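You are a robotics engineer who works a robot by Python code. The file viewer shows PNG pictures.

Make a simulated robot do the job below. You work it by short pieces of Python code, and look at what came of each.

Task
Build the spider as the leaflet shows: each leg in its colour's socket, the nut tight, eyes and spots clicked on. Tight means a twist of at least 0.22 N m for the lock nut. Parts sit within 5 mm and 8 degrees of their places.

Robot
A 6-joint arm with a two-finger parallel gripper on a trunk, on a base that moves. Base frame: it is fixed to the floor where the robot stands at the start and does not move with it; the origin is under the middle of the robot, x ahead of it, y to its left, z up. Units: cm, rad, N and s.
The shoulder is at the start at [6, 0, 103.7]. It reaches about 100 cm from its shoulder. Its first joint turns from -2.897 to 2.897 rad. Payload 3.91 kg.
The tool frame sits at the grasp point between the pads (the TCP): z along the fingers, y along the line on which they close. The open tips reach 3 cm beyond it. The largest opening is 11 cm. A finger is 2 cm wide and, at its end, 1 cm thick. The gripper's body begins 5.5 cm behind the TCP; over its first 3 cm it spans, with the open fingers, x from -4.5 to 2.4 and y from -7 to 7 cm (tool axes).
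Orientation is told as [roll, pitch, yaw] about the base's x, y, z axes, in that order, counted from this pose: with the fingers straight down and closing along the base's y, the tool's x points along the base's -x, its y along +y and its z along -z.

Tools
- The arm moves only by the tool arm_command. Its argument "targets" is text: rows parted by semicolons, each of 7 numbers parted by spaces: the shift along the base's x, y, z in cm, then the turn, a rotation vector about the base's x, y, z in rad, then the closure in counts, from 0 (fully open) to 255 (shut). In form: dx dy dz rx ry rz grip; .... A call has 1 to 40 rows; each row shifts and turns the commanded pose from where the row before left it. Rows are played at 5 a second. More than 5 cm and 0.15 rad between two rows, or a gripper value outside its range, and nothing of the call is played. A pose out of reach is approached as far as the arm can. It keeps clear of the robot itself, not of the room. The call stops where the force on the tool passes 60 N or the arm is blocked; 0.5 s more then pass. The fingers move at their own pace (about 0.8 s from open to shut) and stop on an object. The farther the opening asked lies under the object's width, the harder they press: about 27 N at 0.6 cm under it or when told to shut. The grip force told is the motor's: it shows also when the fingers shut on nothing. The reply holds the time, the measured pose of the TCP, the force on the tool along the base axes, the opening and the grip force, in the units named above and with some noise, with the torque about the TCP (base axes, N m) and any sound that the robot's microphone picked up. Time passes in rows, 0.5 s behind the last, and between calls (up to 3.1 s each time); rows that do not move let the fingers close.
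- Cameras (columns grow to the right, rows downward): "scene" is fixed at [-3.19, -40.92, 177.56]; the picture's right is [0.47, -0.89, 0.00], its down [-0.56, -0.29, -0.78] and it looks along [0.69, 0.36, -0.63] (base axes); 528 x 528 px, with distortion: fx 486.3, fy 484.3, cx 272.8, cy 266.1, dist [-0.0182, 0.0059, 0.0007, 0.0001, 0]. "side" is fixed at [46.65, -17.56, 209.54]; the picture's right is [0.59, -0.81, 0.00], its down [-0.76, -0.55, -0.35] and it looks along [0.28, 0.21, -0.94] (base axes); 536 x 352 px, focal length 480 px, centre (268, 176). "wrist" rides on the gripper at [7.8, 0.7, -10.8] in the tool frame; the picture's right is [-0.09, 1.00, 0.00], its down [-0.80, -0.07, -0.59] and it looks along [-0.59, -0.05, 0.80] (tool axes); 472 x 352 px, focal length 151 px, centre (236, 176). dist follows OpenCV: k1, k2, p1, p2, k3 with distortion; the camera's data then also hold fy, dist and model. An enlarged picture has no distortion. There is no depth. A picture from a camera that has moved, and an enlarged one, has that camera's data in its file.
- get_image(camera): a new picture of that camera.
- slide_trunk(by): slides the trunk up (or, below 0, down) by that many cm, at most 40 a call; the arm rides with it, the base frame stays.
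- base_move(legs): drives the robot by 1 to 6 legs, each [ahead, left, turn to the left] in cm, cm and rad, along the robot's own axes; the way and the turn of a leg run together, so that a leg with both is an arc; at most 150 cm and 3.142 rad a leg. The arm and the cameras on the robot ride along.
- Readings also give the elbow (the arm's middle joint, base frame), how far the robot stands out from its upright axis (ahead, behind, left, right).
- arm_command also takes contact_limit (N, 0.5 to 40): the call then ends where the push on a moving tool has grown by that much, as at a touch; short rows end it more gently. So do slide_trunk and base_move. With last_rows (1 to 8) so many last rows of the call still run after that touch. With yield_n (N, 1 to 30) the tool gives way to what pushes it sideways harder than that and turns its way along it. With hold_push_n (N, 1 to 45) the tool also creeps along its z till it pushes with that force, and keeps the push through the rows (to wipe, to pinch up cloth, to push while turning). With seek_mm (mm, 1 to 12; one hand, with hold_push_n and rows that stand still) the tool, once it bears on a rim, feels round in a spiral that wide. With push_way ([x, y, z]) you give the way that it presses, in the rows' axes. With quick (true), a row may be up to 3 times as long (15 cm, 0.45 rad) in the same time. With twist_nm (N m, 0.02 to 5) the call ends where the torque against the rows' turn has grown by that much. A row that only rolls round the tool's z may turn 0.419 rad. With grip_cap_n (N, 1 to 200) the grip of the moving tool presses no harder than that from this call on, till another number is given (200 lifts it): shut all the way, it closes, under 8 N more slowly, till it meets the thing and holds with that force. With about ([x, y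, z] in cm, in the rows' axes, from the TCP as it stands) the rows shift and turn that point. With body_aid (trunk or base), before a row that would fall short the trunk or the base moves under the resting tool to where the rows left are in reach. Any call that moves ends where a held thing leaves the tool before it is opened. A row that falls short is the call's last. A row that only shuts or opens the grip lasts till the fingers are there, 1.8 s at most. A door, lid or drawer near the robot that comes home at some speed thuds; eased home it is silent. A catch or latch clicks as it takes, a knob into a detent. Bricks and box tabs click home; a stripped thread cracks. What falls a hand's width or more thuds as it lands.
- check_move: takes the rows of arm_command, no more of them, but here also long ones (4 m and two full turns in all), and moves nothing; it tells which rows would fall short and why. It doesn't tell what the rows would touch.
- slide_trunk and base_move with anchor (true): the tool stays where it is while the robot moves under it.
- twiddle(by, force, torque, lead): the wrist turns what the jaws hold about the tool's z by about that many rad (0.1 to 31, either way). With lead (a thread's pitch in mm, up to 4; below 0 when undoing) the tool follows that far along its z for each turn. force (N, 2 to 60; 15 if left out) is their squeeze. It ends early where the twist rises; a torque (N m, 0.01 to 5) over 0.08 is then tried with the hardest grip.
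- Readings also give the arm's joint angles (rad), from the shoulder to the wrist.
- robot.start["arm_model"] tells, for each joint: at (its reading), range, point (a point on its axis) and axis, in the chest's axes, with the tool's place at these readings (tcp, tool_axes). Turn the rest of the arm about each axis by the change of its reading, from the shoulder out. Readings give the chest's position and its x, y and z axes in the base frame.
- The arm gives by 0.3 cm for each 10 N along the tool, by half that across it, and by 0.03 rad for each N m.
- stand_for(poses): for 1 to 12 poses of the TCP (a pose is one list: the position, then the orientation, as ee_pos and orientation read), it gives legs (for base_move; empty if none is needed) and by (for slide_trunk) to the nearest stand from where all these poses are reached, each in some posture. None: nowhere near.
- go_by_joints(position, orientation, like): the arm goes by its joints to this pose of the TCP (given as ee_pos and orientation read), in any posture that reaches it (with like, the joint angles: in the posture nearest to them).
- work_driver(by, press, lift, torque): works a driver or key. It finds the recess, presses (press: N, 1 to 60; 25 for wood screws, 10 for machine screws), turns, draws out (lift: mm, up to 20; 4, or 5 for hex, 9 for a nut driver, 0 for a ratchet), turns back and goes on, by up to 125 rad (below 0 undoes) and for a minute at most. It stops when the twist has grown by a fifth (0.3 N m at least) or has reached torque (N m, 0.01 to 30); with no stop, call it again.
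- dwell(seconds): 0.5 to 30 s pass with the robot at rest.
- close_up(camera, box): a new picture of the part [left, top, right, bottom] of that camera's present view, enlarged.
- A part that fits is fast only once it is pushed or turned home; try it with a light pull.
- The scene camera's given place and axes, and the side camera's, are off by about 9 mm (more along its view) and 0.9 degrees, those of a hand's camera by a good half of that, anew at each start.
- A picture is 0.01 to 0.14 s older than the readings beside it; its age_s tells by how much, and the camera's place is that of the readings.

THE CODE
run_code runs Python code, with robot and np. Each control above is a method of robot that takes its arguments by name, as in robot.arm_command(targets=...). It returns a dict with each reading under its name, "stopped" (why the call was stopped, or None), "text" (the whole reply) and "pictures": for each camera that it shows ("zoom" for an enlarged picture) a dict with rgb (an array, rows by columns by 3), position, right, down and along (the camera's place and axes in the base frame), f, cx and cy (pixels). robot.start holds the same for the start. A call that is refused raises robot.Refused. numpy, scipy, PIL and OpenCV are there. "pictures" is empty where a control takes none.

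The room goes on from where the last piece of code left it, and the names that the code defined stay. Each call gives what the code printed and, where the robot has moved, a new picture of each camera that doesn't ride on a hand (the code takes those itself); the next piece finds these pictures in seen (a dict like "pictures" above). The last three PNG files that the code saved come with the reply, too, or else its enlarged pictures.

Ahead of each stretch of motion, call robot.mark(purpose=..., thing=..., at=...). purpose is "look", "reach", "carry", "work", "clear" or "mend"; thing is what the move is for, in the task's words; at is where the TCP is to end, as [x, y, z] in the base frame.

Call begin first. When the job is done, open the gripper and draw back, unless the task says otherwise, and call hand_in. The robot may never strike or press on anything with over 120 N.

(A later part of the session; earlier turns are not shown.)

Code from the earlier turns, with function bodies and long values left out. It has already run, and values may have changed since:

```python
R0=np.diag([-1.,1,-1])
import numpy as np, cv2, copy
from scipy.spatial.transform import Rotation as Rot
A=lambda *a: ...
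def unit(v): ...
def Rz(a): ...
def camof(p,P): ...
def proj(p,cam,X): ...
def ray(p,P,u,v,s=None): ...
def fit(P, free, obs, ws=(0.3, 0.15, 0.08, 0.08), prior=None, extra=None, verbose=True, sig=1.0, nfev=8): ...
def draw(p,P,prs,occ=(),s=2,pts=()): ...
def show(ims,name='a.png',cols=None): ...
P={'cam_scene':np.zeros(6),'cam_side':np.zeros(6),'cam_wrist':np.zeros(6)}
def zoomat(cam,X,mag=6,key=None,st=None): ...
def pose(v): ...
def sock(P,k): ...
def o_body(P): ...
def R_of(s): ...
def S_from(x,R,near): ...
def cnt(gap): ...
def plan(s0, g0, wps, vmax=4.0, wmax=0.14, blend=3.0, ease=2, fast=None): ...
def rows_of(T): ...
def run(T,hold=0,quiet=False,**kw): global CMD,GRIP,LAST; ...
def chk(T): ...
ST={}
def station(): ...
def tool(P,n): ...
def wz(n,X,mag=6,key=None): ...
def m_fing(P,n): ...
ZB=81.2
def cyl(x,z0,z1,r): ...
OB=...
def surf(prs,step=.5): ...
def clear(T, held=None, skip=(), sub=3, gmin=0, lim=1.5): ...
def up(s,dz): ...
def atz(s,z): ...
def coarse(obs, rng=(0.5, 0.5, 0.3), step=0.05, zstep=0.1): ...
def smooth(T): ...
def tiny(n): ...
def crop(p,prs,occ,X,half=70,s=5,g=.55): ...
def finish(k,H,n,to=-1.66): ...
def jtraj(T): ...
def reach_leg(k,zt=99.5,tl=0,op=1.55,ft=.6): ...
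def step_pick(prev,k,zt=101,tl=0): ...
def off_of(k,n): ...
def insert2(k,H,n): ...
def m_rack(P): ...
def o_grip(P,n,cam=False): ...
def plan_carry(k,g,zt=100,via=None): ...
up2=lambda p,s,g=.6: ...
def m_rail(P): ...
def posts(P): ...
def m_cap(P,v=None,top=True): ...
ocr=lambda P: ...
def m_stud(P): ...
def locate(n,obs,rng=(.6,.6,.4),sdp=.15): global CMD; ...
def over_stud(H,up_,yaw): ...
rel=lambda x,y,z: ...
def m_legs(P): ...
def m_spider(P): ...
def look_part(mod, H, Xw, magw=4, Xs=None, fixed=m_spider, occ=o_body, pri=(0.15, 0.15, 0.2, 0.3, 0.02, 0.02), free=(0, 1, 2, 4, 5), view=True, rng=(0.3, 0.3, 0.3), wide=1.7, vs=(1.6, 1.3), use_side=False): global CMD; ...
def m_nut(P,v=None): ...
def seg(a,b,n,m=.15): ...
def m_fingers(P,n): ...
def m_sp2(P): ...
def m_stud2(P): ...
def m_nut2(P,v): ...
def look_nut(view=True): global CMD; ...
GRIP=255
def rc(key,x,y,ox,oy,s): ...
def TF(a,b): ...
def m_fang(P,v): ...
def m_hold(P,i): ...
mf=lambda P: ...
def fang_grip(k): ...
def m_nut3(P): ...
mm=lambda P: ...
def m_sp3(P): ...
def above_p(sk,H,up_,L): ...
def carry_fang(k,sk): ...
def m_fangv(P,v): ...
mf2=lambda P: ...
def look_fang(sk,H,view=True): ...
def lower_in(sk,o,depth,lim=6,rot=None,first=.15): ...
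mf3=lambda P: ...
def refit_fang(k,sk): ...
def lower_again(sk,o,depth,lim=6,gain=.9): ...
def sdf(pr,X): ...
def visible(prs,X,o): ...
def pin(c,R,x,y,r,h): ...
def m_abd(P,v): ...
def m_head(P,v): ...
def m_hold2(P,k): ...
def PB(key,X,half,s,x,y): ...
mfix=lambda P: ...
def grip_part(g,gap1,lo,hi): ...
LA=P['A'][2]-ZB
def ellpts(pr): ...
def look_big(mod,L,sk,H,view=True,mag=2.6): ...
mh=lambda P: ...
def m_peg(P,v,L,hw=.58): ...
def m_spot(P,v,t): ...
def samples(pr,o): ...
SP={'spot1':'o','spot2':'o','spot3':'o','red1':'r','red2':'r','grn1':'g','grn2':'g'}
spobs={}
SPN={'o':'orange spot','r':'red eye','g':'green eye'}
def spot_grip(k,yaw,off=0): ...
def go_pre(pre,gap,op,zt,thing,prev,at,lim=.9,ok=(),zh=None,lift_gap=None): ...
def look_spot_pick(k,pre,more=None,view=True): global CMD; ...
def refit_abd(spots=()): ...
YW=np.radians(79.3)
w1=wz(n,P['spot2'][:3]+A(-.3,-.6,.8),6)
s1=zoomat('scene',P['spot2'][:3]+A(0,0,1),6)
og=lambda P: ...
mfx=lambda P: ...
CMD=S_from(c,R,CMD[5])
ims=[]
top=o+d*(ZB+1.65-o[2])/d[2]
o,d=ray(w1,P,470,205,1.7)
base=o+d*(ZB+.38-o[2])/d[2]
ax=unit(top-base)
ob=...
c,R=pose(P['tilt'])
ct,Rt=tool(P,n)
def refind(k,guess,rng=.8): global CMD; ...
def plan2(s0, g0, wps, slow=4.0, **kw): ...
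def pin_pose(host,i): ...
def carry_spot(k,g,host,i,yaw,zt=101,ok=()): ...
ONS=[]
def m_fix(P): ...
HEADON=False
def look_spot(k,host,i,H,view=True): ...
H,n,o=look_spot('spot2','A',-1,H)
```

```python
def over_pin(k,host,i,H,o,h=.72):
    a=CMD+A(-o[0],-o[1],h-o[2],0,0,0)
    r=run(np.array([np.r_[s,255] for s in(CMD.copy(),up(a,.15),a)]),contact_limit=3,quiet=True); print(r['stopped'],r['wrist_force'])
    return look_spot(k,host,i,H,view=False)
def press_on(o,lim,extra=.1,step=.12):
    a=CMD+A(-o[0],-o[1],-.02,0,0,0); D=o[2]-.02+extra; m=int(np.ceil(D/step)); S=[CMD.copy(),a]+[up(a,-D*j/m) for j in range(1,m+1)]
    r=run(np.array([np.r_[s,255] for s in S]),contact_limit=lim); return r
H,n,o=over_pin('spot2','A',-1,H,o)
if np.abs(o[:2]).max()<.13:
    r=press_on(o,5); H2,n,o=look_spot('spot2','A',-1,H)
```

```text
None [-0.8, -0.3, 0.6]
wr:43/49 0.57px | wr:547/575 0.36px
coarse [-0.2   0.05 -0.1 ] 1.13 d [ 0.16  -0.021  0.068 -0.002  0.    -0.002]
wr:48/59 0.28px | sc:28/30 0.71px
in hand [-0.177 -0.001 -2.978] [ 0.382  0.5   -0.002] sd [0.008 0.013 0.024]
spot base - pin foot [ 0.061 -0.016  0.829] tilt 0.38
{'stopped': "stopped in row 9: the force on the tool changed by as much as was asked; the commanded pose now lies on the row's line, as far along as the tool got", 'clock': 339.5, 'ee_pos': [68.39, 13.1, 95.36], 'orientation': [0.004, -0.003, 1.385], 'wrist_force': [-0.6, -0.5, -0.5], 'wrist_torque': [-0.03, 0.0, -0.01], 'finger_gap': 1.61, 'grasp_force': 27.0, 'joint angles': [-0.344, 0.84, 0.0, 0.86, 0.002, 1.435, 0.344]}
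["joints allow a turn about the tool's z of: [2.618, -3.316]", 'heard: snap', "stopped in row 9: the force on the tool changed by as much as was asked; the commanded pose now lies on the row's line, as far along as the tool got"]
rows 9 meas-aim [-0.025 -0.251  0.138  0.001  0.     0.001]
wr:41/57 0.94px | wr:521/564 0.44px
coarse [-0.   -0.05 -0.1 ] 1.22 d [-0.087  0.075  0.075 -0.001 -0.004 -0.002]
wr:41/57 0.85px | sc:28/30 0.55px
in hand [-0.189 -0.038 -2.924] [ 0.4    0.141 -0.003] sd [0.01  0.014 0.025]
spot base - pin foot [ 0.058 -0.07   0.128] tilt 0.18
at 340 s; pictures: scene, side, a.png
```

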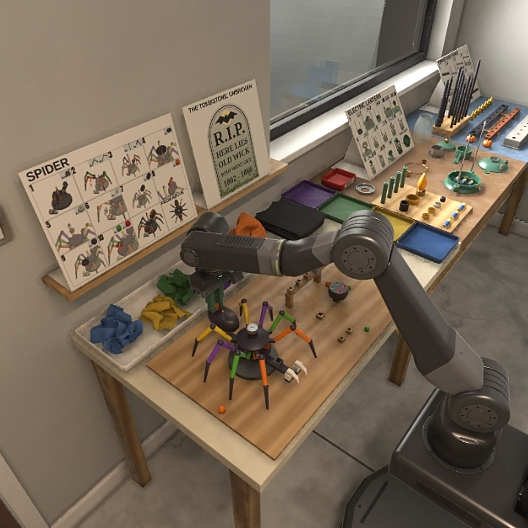

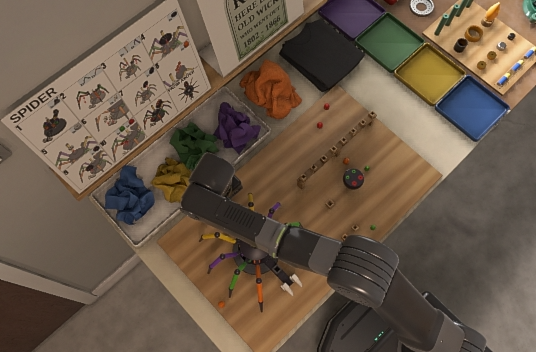

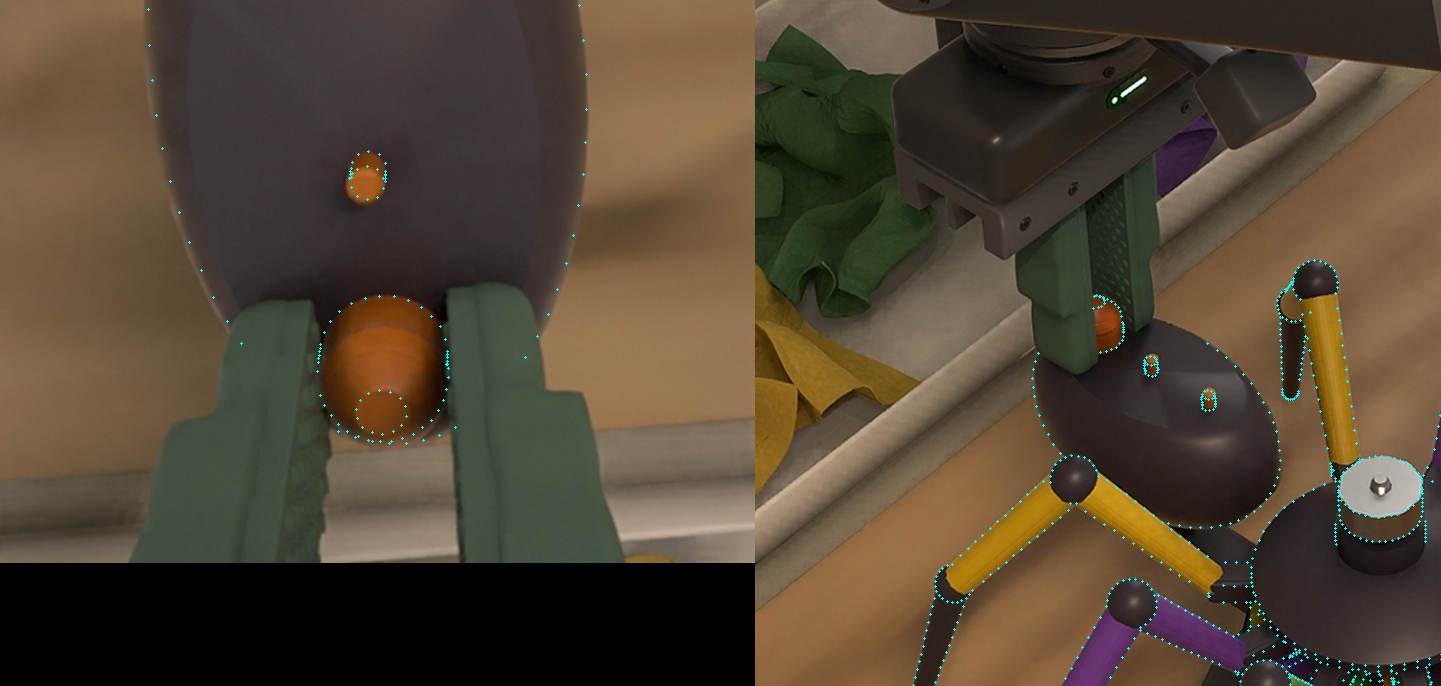

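```python
def go_pre(pre,gap,op,zt,thing,prev,at,lim=.9,ok=(),zh=None):
    T0=np.array([np.r_[CMD,GRIP],np.r_[CMD,cnt(op)]]); h=atz(pre,zh or zt-1.5)
    T=plan2(CMD,cnt(op),[(atz(CMD,zt),cnt(op+.05),2.5),(h,cnt(gap),4),(pre,cnt(gap))],slow=4,wmax=.147); b=clear(smooth(T))
    assert all(v[0]>lim for k,v in b.items() if k[1] not in ok), b
    assert 'every row' in robot.check_move(targets='; '.join(rows_of(T)))['text']
    robot.mark(purpose='clear',thing=prev,at=list(atz(CMD,zt)[:3]))
    r=run(T0,quiet=True); print('open',r['finger_gap'])
    robot.mark(purpose='reach',thing=thing,at=list(at[:3]))
    r=run(T,quiet=True); print(r['stopped'],r['ee_pos'],r['wrist_force']); assert not r['stopped']
def spot_grip(k,yaw,off=0): return np.r_[P[k][:3]+A(0,0,.2+3)+Rz(yaw)@A(off,0,0),0,0,yaw]
def seated(k,host,i):
    c,R=pin_pose(host,i); P[k]=np.r_[c,0,0,0]; ONS.append(k); OB[k]=[p for p in m_spot(P,P[k],SP[k]) if p[0] in('cone','ell')]; PIN[k]=(host,i)
PIN={}
def refit_on(host,view=True):
    mod,L,sk={'A':(m_abd,LA,'abd'),'Hd':(m_head,P['Hd_L'][0] if 'Hd_L' in P else 0,'head')}[host]; ks=[k for k in ONS if PIN[k][0]==host]
    ps=[zoomat(cam,P[host][:3]-A(0,0,1),6) for cam in('scene','side')]; nn=len(ST)-1; sp=lambda P:[q for k in ks for q in m_spot(P,P[k],SP[k])]
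    oc=lambda P:m_legs(P)+o_grip(P,nn,True)+m_cap(P,top=False)
    fit(P,[host],[(p,lambda P:mod(P,P[host]),lambda P:oc(P)+sp(P)) for p in ps],ws=(.25,.12,.06),prior={host:(P[host].copy(),[.2,.2,.1,.03,.03,.03])})
    c,R=sock(P,sk); x,Rh=pose(P[host]); print(host,'peg end',R.T@(x-Rh[:,2]*L-c),np.degrees(Rot.from_matrix(R.T@Rh).as_euler('xyz')),P[host][:3]); OB[host]=[p for p in mod(P,P[host]) if p[0] in('ell','cone')]
    for k in ks:
        c,R=pin_pose(*PIN[k]); P[k]=np.r_[c,P[host][3:]]
    for k in ks:
        c,R=pin_pose(*PIN[k]); fit(P,[(k,[0,1,2])],[(p,lambda P:m_spot(P,P[k],SP[k]),lambda P:oc(P)+[q for j in ks if j!=k for q in m_spot(P,P[j],SP[j])]) for p in ps],ws=(.12,.06),prior={k:(P[k].copy(),.15)},verbose=False)
        print(' ',k,'on pin',R.T@(P[k][:3]-c)); OB[k]=[p for p in m_spot(P,P[k],SP[k]) if p[0] in('cone','ell')]
    if view: show([crop(p,mod(P,P[host])+sp(P),m_legs(P),P[host][:3]-A(0,0,.5),100,2.8,.8) for p in ps],'a.png')
seated('spot2','A',-1)
g=spot_grip('spot3',YW); pre=up(g,1.0)
go_pre(pre,4.2,2.4,101,SPN['o'],SPN['o'],g,ok=('A','spot2','board'))
n=look_spot_pick('spot3',pre,more=lambda P:m_rack(P)+m_rail(P)+m_head(P,P['Hd'])); refit_on('A')
```

```text
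rows 21 near: {('hand', 'A'): (0.21, np.float64(0.3)), ('hand', 'spot2'): (0.35, np.float64(0.3)), ('hand', 'spot3'): (1.28, np.float64(17.7)), ('hand', 'board'): (1.24, np.float64(21.0))}
open 2.39
None [102.33, -4.42, 85.36] [-0.9, 0.6, -0.1]
wr:39/59 0.73px | wr:286/328 0.34px
coarse [ 0.2  0.2 -0.2] 1.14 d [-0.14  -0.236  0.161  0.002  0.005 -0.   ]
wr:33/58 1.38px | wr:288/329 0.35px | sc:21/21 0.47px
off [-0.231 -0.189  0.038  0.015  0.001  0.001]
sc:90/97 0.23px | si:114/118 0.34px
A peg end [ 0.026 -0.068 -1.467] [-0.29  -0.091 -0.041] [67.867 10.758 92.342]
  spot2 on pin [ 0.006 -0.005  0.087]
at 346 s; pictures: scene, side, b.png, a.png
```

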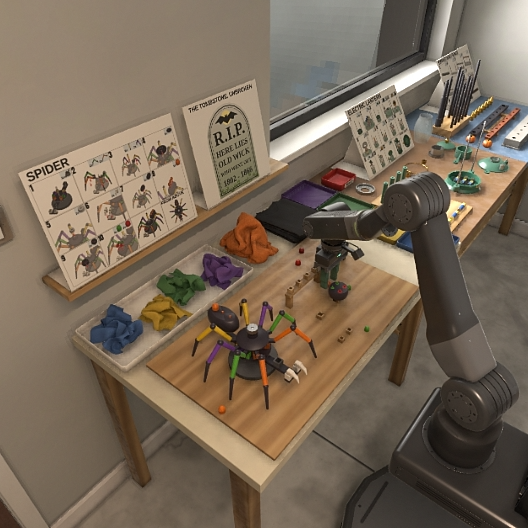

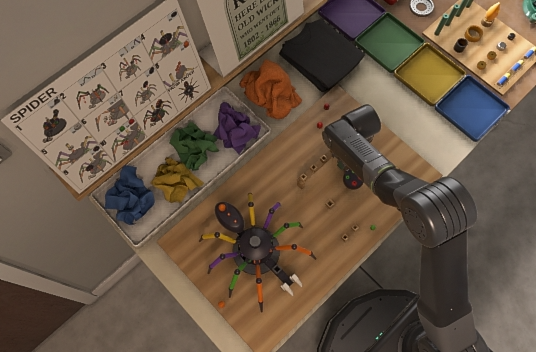

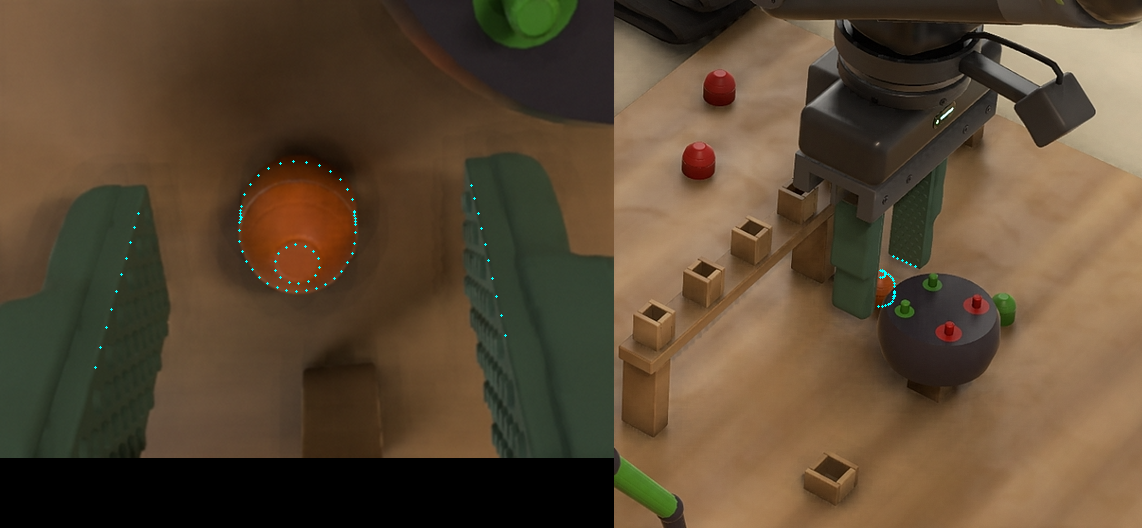

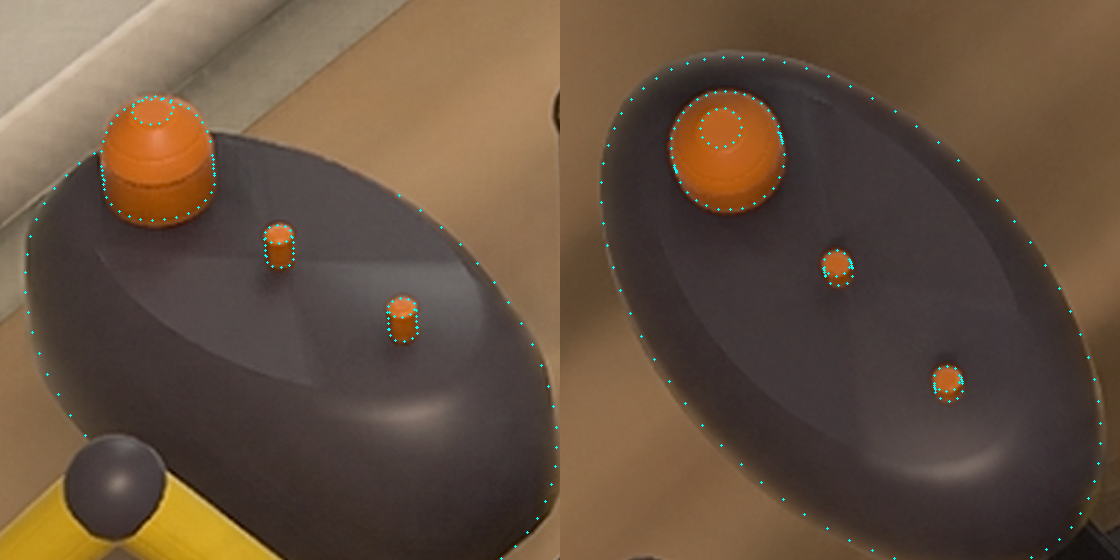

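```python
ps=[zoomat(cam,P['spot2'][:3],6) for cam in('scene','side')]; c,R=pin_pose('A',-1); P['spot2'][:3]=c; P['sp_o']+=A(0,.1,0,0,.1)
fit(P,['sp_o',('spot2',[0,1])],[(p,lambda P:m_spot(P,P['spot2'],'o'),None) for p in ps],ws=(.12,.06),prior={'sp_o':(P['sp_o'].copy(),.08)}); print(P['sp_o'],P['spot2'][:3]-c)
for k in('spot1','spot3'):
    P[k][2]=ZB-.08; fit(P,[(k,[0,1,2])],spobs[k],ws=(.1,.06)); print(k,P[k])
for t,ks in(('r',['red1','red2']),('g',['grn1','grn2'])):
    for k in ks: P[k][2]=ZB-.08
    P['sp_'+t]+=A(0,.08,0,0,.08)
    fit(P,[(k,[0,1,2]) for k in ks]+['sp_'+t],sum([spobs[k] for k in ks],[]),ws=(.1,.06),prior={'sp_'+t:(P['sp_'+t].copy(),.08)}); print(t,P['sp_'+t],[P[k][:3] for k in ks])
n=look_spot_pick('spot3',pre,more=lambda P:m_rack(P)+m_rail(P)+m_head(P,P['Hd']),view=False)
def spot_grip(k,yaw,off=0): return np.r_[*(P[k][:2]+(Rz(yaw)@A(off,0,0))[:2]),ZB+.17+3,0,0,yaw]
H=carry_spot('spot3',spot_grip('spot3',YW),'A',0,YW,ok=('spot2',)); H,n,o=look_spot('spot3','A',0,H)
```

```text
sc:55/57 0.23px | si:58/58 0.12px
[0.851 0.653 0.905 0.312 1.592] [-0.    -0.003  0.   ]
sc:55/57 0.43px | si:53/58 0.37px
spot1 [49.613  0.244 80.939  0.     0.     0.   ]
sc:45/45 0.49px | si:56/58 0.37px
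spot3 [102.471  -4.364  81.013   0.      0.      0.   ]
sc:57/57 0.28px | si:57/57 0.14px | sc:56/57 0.25px | si:57/57 0.13px
r [0.878 0.66  0.999 0.318 1.644] [array([107.643,   8.192,  81.004]), array([114.056,   9.947,  81.012])]
sc:42/42 0.30px | si:57/57 0.21px | sc:57/58 0.20px | si:56/58 0.19px
g [0.663 0.678 0.751 0.265 1.439] [array([103.931, -10.46 ,  81.05 ]), array([ 90.032, -20.951,  81.058])]
wr:50/59 0.57px | wr:302/330 0.39px
coarse [ 0.2   0.25 -0.2 ] 1.12 d [-0.162 -0.215  0.22  -0.002  0.002 -0.001]
wr:50/59 0.61px | wr:302/331 0.38px | sc:18/21 0.31px
off [-0.212 -0.195  0.081  0.009  0.003  0.001]
rows 1 near: {('hand', 'board'): (0.17, np.float64(1.0)), ('hand', 'spot3'): (0.61, np.float64(1.0))}
None [0.2, -0.4, -0.1] [102.5, -4.22, 84.13]
gap 1.54 26.7 [-0.9, -0.2, -1.1]
rows 22 near: {('hand', 'board'): (0.34, np.float64(0.3)), ('held', 'board'): (0.02, np.float64(0.3)), ('held', 'spot2'): (0.8, np.float64(21.0)), ('hand', 'spot2'): (0.88, np.float64(22.0)), ('held', 'A'): (0.69, np.float64(22.0)), ('hand', 'A'): (1.0, np.float64(22.0))}
wr:86/105 0.64px | wr:611/655 0.46px
coarse [-0.1  -0.15 -0.1 ] 1.2 d [ 0.063  0.174  0.142 -0.001 -0.001 -0.002]
wr:30/48 1.24px | sc:27/28 0.32px
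in hand [-0.096 -0.042 -3.174] [-0.206 -0.185 -0.001] sd [0.011 0.014 0.024]
spot base - pin foot [0.208 0.103 1.194] tilt 0.93
at 353 s; pictures: scene, side, a.png
```

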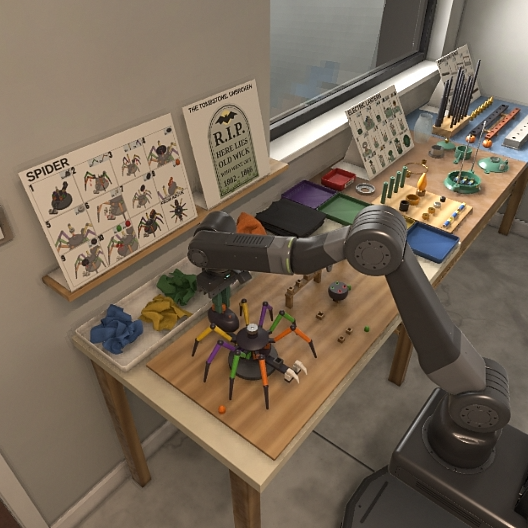

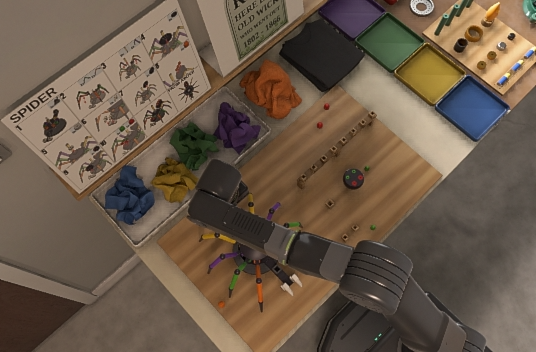

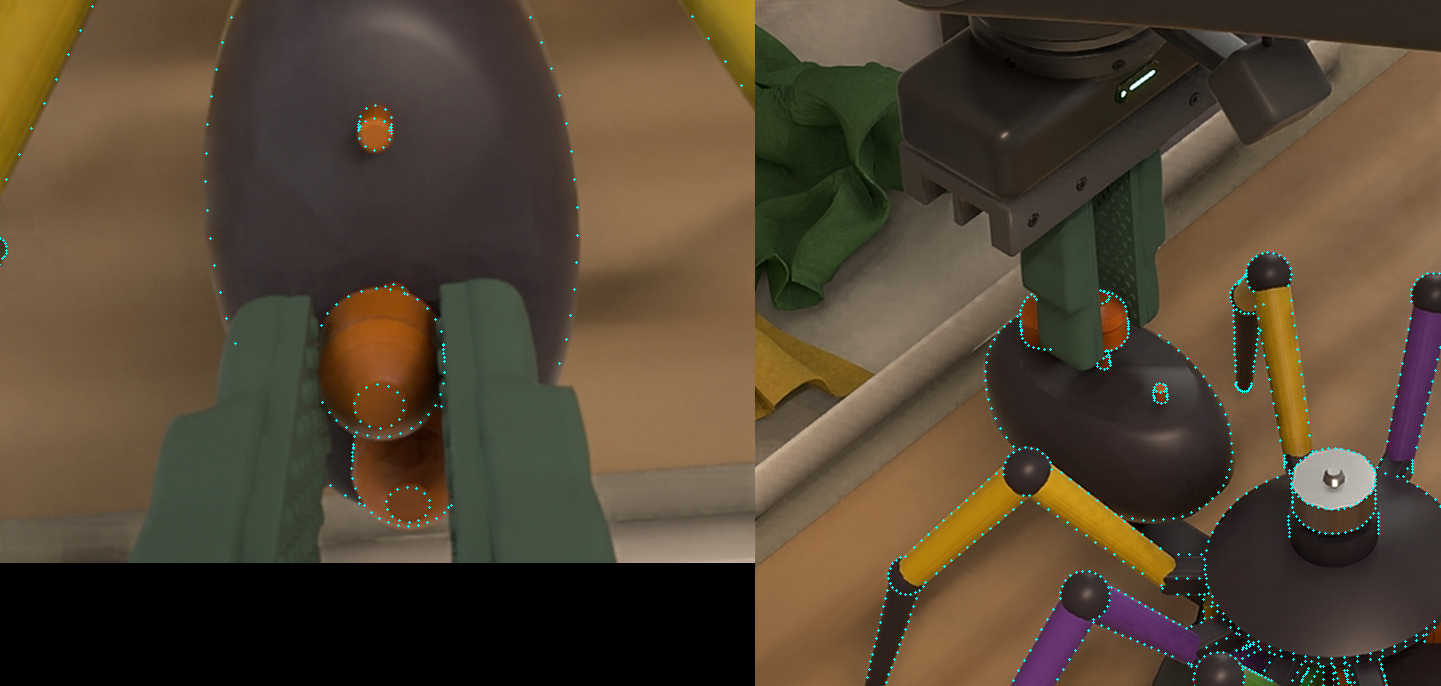

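```python
def snap_on(k,host,i,H,o,lim=7):
    if np.abs(o[:2]).max()>.1: H,n,o=over_pin(k,host,i,H,o)
    assert np.abs(o[:2]).max()<.15,o
    r=press_on(o,lim,extra=.2); H2,n,o=look_spot(k,host,i,H,view=False); tiny(n); return H2,n,o,('snap' in r['text'] or 'click' in r['text'])
H2,n,o,ok=snap_on('spot3','A',0,H,o); print(ok)
```

```text
None [-0.3, -0.2, 0.5]
wr:91/105 0.61px | wr:607/657 0.45px
coarse [-0.15 -0.15 -0.1 ] 1.19 d [ 0.131  0.14   0.086  0.001 -0.001 -0.002]
wr:27/44 0.76px | sc:26/28 0.17px
in hand [-0.103 -0.03  -3.18 ] [ 0.188 -0.413 -0.002] sd [0.009 0.012 0.022]
spot base - pin foot [ 0.039 -0.071  0.716] tilt 0.93
{'stopped': None, 'clock': 355.5, 'ee_pos': [67.66, 10.82, 95.34], 'orientation': [-0.004, -0.008, 1.389], 'wrist_force': [-0.2, -0.6, 2.9], 'wrist_torque': [-0.06, -0.02, -0.02], 'finger_gap': 1.54, 'grasp_force': 27.0, 'joint angles': [-0.363, 0.782, 0.0, 0.965, -0.005, 1.388, 0.361]}
["joints allow a turn about the tool's z of: [2.618, -3.316]", 'heard: snap']
rows 9 meas-aim [-0.18  -0.027  0.017  0.    -0.002  0.003]
wr:79/91 0.51px | wr:616/654 0.46px
coarse [-0.1  -0.05 -0.1 ] 1.13 d [ 0.136  0.07   0.059  0.     0.001 -0.001]
wr:28/44 0.86px | sc:26/28 0.33px
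in hand [-0.091 -0.033 -3.184] [ 0.142 -0.8   -0.003] sd [0.01  0.013 0.024]
spot base - pin foot [ 0.012  0.024 -0.011] tilt 1.32
True
at 356 s; pictures: scene, side, a.png
```

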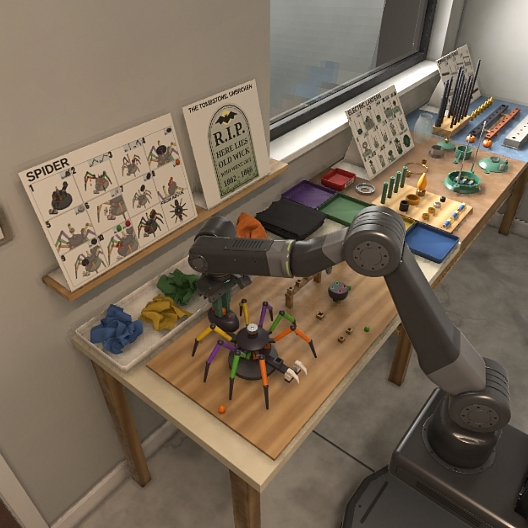

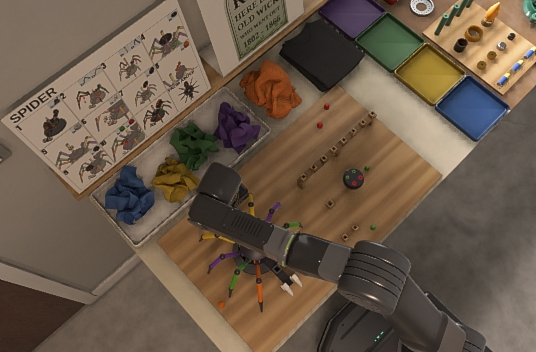

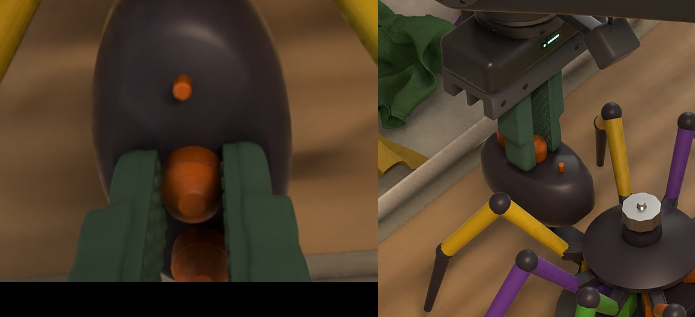

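```python
seated('spot3','A',0)
Y1=np.radians(6); g=spot_grip('spot1',Y1); pre=up(g,1.0)+A(-.5,0,0,0,0,0)
h=atz(pre,99)+A(-2.5,0,0,0,0,0); op=2.4
T0=np.array([np.r_[CMD,GRIP],np.r_[CMD,cnt(op)]]); T=plan2(CMD,cnt(op),[(atz(CMD,101),cnt(op+.05),2.5),(h,cnt(4.2),4),(pre,cnt(4.2))],slow=4,wmax=.147); b=clear(smooth(T),lim=2.5); chk(T); jtraj(T)
b=clear(np.array([np.r_[pre,cnt(4.2)],np.r_[g,cnt(2.9)]]),lim=2.5)
```

```text
rows 20 near: {('hand', 'cap'): (2.45, np.float64(1.0)), ('hand', 'A'): (0.32, np.float64(0.3)), ('hand', 'spot2'): (0.97, np.float64(0.7)), ('hand', 'spot3'): (0.34, np.float64(0.3)), ('hand', 'y1'): (2.48, np.float64(4.3)), ('hand', 'p1'): (2.38, np.float64(7.3)), ('hand', 'spot1'): (1.18, np.float64(16.7)), ('hand', 'g1'): (1.85, np.float64(20.0)), ('hand', 'board'): (1.21, np.float64(20.0))}
18 every row is in reach
end q [-0.72  0.77  1.3   0.    1.07  2.  ] max step [0.05 0.03 0.07 0.   0.09 0.19] min q6 1.07
rows 1 near: {('hand', 'board'): (0.17, np.float64(1.0)), ('hand', 'spot1'): (0.62, np.float64(1.0)), ('hand', 'g1'): (0.88, np.float64(1.0))}
at 356 s; pictures: scene, side
```

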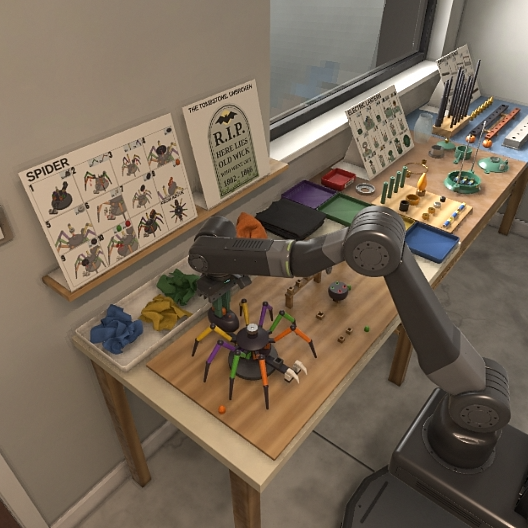

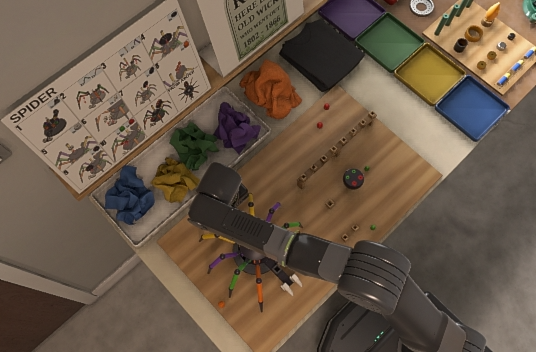

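```python
import inspect
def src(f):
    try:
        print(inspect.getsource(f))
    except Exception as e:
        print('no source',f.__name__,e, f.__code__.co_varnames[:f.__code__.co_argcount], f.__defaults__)
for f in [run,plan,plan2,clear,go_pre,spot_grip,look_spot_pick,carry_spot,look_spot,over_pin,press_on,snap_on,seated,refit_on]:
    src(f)
print(CMD,GRIP)
print(np.round(T0,2)); print(np.round(T,2))
print(g,pre)
```

```text
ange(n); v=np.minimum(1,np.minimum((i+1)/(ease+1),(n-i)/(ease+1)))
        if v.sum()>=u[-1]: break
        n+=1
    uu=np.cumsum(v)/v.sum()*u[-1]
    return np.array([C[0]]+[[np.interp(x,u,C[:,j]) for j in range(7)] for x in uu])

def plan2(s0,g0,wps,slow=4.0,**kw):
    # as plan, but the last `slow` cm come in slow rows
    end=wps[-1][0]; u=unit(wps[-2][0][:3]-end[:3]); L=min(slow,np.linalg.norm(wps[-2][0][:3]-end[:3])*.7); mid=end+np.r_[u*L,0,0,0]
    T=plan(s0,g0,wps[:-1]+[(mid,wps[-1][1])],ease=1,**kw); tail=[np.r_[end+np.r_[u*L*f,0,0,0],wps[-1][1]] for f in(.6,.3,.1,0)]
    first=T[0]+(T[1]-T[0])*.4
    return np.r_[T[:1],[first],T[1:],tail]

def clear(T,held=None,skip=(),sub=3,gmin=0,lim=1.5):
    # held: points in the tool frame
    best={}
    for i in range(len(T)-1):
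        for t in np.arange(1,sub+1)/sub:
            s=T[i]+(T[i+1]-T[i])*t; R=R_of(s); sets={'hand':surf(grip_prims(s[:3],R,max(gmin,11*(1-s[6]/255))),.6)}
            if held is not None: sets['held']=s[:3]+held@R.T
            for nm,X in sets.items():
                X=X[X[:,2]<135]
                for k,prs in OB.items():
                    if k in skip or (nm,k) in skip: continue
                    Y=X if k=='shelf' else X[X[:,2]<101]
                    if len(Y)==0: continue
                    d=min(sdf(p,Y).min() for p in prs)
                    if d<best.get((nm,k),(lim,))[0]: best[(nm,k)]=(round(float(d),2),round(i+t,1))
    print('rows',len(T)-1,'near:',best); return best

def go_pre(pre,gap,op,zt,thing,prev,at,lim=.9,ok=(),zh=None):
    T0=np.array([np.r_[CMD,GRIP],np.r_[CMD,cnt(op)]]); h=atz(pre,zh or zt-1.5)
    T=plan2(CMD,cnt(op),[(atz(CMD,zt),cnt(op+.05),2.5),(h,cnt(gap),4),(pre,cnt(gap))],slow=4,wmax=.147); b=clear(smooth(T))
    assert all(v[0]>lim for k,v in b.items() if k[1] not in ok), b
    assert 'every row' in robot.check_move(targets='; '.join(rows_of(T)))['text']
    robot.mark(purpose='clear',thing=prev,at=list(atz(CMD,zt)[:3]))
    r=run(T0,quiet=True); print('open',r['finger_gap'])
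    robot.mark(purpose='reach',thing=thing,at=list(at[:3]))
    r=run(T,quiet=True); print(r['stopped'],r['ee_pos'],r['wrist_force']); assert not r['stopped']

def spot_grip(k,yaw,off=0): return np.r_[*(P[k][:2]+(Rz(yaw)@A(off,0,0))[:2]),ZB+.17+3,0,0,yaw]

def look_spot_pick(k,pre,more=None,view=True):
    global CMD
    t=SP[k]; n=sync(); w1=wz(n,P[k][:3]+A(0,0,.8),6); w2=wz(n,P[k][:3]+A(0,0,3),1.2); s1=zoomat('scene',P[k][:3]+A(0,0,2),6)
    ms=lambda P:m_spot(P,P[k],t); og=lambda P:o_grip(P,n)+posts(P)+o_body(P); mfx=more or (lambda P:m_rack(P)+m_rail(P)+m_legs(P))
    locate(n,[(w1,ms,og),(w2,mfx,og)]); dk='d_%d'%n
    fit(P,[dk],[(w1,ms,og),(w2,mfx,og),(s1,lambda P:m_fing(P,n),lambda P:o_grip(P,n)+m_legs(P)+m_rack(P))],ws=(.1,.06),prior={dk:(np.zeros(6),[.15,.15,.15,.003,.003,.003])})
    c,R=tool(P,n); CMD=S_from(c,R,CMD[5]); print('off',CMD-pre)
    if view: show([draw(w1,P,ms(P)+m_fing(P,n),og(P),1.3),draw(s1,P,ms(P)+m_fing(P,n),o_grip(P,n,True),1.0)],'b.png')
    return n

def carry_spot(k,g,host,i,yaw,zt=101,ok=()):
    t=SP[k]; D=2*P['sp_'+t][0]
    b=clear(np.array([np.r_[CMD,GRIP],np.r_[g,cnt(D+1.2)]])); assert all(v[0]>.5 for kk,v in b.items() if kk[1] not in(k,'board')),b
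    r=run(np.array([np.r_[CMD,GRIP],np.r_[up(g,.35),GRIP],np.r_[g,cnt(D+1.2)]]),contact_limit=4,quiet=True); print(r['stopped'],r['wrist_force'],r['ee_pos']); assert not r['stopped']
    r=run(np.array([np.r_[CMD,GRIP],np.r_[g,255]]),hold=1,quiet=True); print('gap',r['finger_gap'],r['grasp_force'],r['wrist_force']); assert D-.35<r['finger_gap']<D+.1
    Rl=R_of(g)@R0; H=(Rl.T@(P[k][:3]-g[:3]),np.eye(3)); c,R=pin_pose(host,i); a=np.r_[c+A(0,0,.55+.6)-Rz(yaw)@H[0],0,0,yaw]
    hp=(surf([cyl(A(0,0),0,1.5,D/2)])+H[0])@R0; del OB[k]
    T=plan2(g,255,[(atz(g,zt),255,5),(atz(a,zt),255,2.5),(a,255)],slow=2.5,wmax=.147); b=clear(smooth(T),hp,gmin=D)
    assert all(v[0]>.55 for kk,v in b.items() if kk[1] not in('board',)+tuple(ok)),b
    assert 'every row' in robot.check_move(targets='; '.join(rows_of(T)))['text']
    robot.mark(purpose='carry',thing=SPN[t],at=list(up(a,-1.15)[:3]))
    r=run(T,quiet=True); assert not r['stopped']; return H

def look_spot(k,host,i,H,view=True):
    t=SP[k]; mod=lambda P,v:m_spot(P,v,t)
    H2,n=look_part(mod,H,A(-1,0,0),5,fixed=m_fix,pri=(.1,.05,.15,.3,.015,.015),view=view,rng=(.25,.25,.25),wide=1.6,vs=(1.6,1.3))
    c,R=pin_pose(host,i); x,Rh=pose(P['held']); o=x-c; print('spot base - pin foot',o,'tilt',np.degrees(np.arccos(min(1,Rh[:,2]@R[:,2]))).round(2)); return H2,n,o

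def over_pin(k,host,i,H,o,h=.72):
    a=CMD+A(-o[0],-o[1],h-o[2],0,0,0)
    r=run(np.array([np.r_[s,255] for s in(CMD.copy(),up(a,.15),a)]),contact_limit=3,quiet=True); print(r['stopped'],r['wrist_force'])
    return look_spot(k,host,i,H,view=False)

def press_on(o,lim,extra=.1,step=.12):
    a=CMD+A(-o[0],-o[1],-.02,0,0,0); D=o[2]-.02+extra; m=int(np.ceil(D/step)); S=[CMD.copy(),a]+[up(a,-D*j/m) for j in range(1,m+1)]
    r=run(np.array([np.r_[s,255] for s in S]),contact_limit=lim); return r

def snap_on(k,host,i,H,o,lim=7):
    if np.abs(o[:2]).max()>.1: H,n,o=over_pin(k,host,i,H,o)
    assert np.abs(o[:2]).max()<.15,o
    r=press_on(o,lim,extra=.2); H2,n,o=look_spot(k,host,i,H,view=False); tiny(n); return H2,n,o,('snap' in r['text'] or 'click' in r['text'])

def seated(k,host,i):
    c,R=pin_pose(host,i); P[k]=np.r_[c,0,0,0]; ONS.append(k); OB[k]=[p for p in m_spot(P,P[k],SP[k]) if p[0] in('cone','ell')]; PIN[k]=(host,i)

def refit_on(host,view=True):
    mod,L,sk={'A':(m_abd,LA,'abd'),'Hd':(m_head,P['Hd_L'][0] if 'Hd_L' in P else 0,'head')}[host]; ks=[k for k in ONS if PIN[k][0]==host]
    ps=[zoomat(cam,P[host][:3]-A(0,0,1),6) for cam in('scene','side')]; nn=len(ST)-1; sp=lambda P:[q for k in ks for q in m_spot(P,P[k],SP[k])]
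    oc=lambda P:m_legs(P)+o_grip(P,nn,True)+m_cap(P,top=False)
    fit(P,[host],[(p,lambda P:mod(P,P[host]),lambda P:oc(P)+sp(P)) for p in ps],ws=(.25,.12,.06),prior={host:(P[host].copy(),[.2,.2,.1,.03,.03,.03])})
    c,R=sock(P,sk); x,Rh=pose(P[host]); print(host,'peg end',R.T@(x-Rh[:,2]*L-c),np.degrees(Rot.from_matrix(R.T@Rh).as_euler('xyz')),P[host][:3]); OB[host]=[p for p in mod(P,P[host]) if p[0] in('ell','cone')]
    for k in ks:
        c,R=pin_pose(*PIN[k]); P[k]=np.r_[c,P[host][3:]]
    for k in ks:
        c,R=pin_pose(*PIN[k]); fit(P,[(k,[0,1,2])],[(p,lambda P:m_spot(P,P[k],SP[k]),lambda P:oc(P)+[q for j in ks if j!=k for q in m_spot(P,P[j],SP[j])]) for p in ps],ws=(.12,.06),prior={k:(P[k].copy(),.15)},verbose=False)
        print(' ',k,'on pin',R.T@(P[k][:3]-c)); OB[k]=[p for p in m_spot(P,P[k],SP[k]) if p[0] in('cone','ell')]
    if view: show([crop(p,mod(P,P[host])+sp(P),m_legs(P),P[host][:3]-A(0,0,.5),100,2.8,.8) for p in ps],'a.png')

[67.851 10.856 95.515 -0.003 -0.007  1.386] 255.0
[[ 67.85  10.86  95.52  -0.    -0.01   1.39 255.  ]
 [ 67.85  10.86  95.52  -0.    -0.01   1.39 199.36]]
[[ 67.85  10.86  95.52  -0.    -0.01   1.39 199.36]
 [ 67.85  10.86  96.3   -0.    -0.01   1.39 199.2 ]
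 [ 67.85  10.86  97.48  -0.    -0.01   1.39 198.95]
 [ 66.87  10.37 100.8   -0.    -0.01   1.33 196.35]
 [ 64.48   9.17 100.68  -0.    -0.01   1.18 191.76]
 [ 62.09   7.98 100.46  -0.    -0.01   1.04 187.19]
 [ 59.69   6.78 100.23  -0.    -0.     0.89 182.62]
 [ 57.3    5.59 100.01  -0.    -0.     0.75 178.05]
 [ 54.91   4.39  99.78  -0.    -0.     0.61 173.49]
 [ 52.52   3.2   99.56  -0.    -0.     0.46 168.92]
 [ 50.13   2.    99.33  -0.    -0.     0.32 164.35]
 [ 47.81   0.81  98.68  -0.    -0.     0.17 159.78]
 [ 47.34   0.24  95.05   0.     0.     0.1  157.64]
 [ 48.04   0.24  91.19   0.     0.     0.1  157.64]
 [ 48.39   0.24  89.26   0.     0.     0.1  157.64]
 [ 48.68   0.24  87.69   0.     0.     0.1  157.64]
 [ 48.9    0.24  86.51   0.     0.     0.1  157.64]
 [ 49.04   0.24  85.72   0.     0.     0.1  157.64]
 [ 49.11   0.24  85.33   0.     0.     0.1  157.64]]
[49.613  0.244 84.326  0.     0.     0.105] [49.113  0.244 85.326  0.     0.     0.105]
at 356 s; pictures: none, as the robot has not moved
```

```python
robot.mark(purpose='clear',thing='orange spot',at=list(atz(CMD,101)[:3]))
r=run(T0,quiet=True); print('open',r['finger_gap'])
robot.mark(purpose='reach',thing='orange spot',at=list(g[:3]))
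r=run(T,quiet=True); print(r['stopped'],r['ee_pos'],r['wrist_force'])
n=look_spot_pick('spot1',pre,more=lambda P:m_legs(P))
refit_on('A')
```

```text
open 2.49
None [48.97, 0.17, 85.05] [0.7, 0.6, 0.7]
wr:54/58 0.36px | wr:24/24 0.37px
coarse [-0.25 -0.35  0.3 ] 1.03 d [ 0.173  0.346 -0.161  0.002 -0.    -0.001]
wr:53/58 0.47px | wr:24/24 0.40px | sc:26/26 0.56px
off [ 0.109  0.237 -0.364 -0.005 -0.003 -0.002]
sc:6/8 0.55px | si:92/94 0.44px
A peg end [ 0.012 -0.044 -1.49 ] [-0.16  -0.107  0.016] [67.88  10.772 92.319]
  spot2 on pin [ 0.008 -0.009 -0.001]
  spot3 on pin [ 0.003 -0.005 -0.005]
at 360 s; pictures: scene, side, b.png, a.png
```

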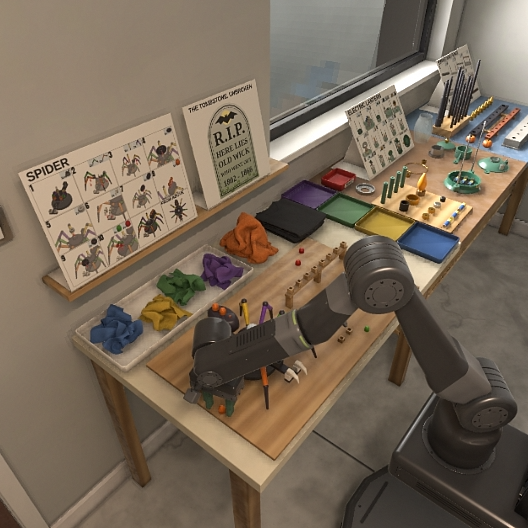

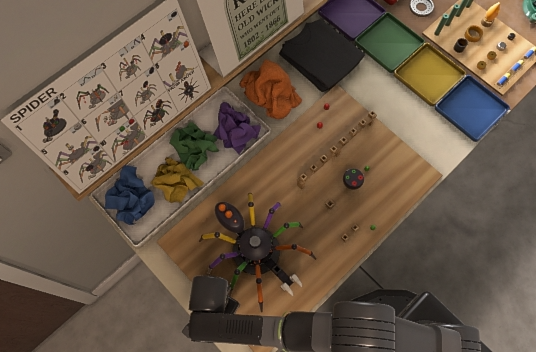

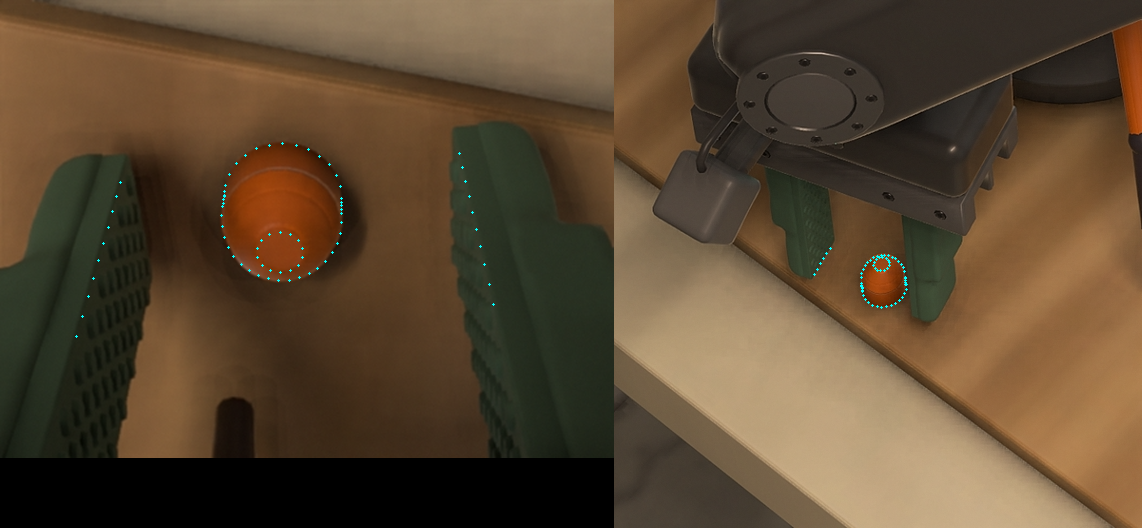

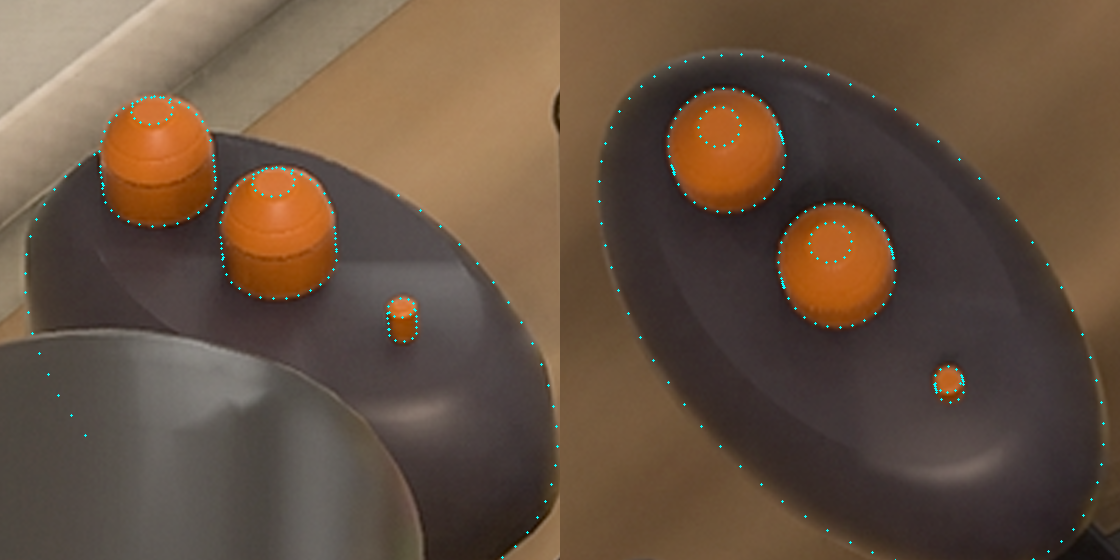

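```python
def carry_path(k,g,host,i,yaw,zt=101,drift=(0,0)):
    t=SP[k]; D=2*P['sp_'+t][0]
    Rl=R_of(g)@R0; H=(Rl.T@(P[k][:3]-g[:3]),np.eye(3)); c,R=pin_pose(host,i); a=np.r_[c+A(0,0,.55+.6)-Rz(yaw)@H[0],0,0,yaw]
    hp=(surf([cyl(A(0,0),0,1.5,D/2)])+H[0])@R0
    w=[(atz(g,zt)+A(drift[0],drift[1],0,0,0,0),255,5),(atz(a,zt),255,2.5),(a,255)]
    T=plan2(g,255,w,slow=2.5,wmax=.147); b=clear(smooth(T),hp,gmin=D,skip=(k,))
    return H,a,T,b
g=spot_grip('spot1',Y1); print(g,CMD)
for dr in[(0,0),(-1.5,0),(-3,0)]:
    H,a,T,b=carry_path('spot1',g,'A',1,YW,drift=dr)
b=clear(np.array([np.r_[CMD,GRIP],np.r_[g,cnt(2*P['sp_o'][0]+1.2)]]))
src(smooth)
```

```text
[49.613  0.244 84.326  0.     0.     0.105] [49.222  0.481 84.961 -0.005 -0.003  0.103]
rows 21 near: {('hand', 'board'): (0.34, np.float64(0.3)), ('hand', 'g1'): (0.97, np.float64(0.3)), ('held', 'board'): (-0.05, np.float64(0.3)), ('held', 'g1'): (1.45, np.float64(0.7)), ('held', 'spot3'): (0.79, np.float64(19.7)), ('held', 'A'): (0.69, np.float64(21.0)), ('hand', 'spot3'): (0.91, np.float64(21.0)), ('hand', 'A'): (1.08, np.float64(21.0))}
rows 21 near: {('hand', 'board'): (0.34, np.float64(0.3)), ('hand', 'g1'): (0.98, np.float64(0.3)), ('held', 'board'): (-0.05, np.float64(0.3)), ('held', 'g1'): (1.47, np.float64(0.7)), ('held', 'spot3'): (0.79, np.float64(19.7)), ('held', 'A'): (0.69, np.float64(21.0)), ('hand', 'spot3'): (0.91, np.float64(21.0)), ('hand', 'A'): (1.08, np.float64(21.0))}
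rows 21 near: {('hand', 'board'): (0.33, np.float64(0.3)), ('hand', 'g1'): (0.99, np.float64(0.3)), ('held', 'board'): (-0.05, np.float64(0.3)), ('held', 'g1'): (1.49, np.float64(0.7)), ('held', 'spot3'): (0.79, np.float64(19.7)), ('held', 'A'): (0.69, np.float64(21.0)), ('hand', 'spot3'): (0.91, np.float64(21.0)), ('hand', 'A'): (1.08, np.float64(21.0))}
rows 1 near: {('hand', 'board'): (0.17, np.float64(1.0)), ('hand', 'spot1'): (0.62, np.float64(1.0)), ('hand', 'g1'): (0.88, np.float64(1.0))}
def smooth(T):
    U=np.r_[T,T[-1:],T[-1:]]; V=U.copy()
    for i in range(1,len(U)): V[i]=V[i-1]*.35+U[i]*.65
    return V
at 360 s; pictures: none, as the robot has not moved
```

```python
H=carry_spot('spot1',g,'A',1,YW,ok=('spot3',))
H,n,o=look_spot('spot1','A',1,H)
```

```text
rows 1 near: {('hand', 'board'): (0.17, np.float64(1.0)), ('hand', 'spot1'): (0.62, np.float64(1.0)), ('hand', 'g1'): (0.88, np.float64(1.0))}
None [0.2, 0.1, 0.5] [49.49, -0.08, 84.43]
gap 1.59 27.4 [0.0, 0.0, -0.1]
rows 21 near: {('hand', 'board'): (0.34, np.float64(0.3)), ('hand', 'g1'): (0.97, np.float64(0.3)), ('held', 'board'): (-0.05, np.float64(0.3)), ('held', 'g1'): (1.45, np.float64(0.7)), ('held', 'spot3'): (0.79, np.float64(19.7)), ('held', 'A'): (0.69, np.float64(21.0)), ('hand', 'spot3'): (0.91, np.float64(21.0)), ('hand', 'A'): (1.08, np.float64(21.0))}
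wr:144/184 0.63px | wr:651/734 0.39px
coarse [-0.15 -0.25  0.  ] 1.12 d [ 0.098  0.233 -0.009 -0.001 -0.002 -0.003]
wr:39/56 0.68px | sc:24/27 0.42px
in hand [-0.04  -0.02  -3.447] [ 0.018  0.02  -0.   ] sd [0.008 0.013 0.023]
spot base - pin foot [-0.206 -0.228  1.201] tilt 0.2
at 366 s; pictures: scene, side, a.png
```

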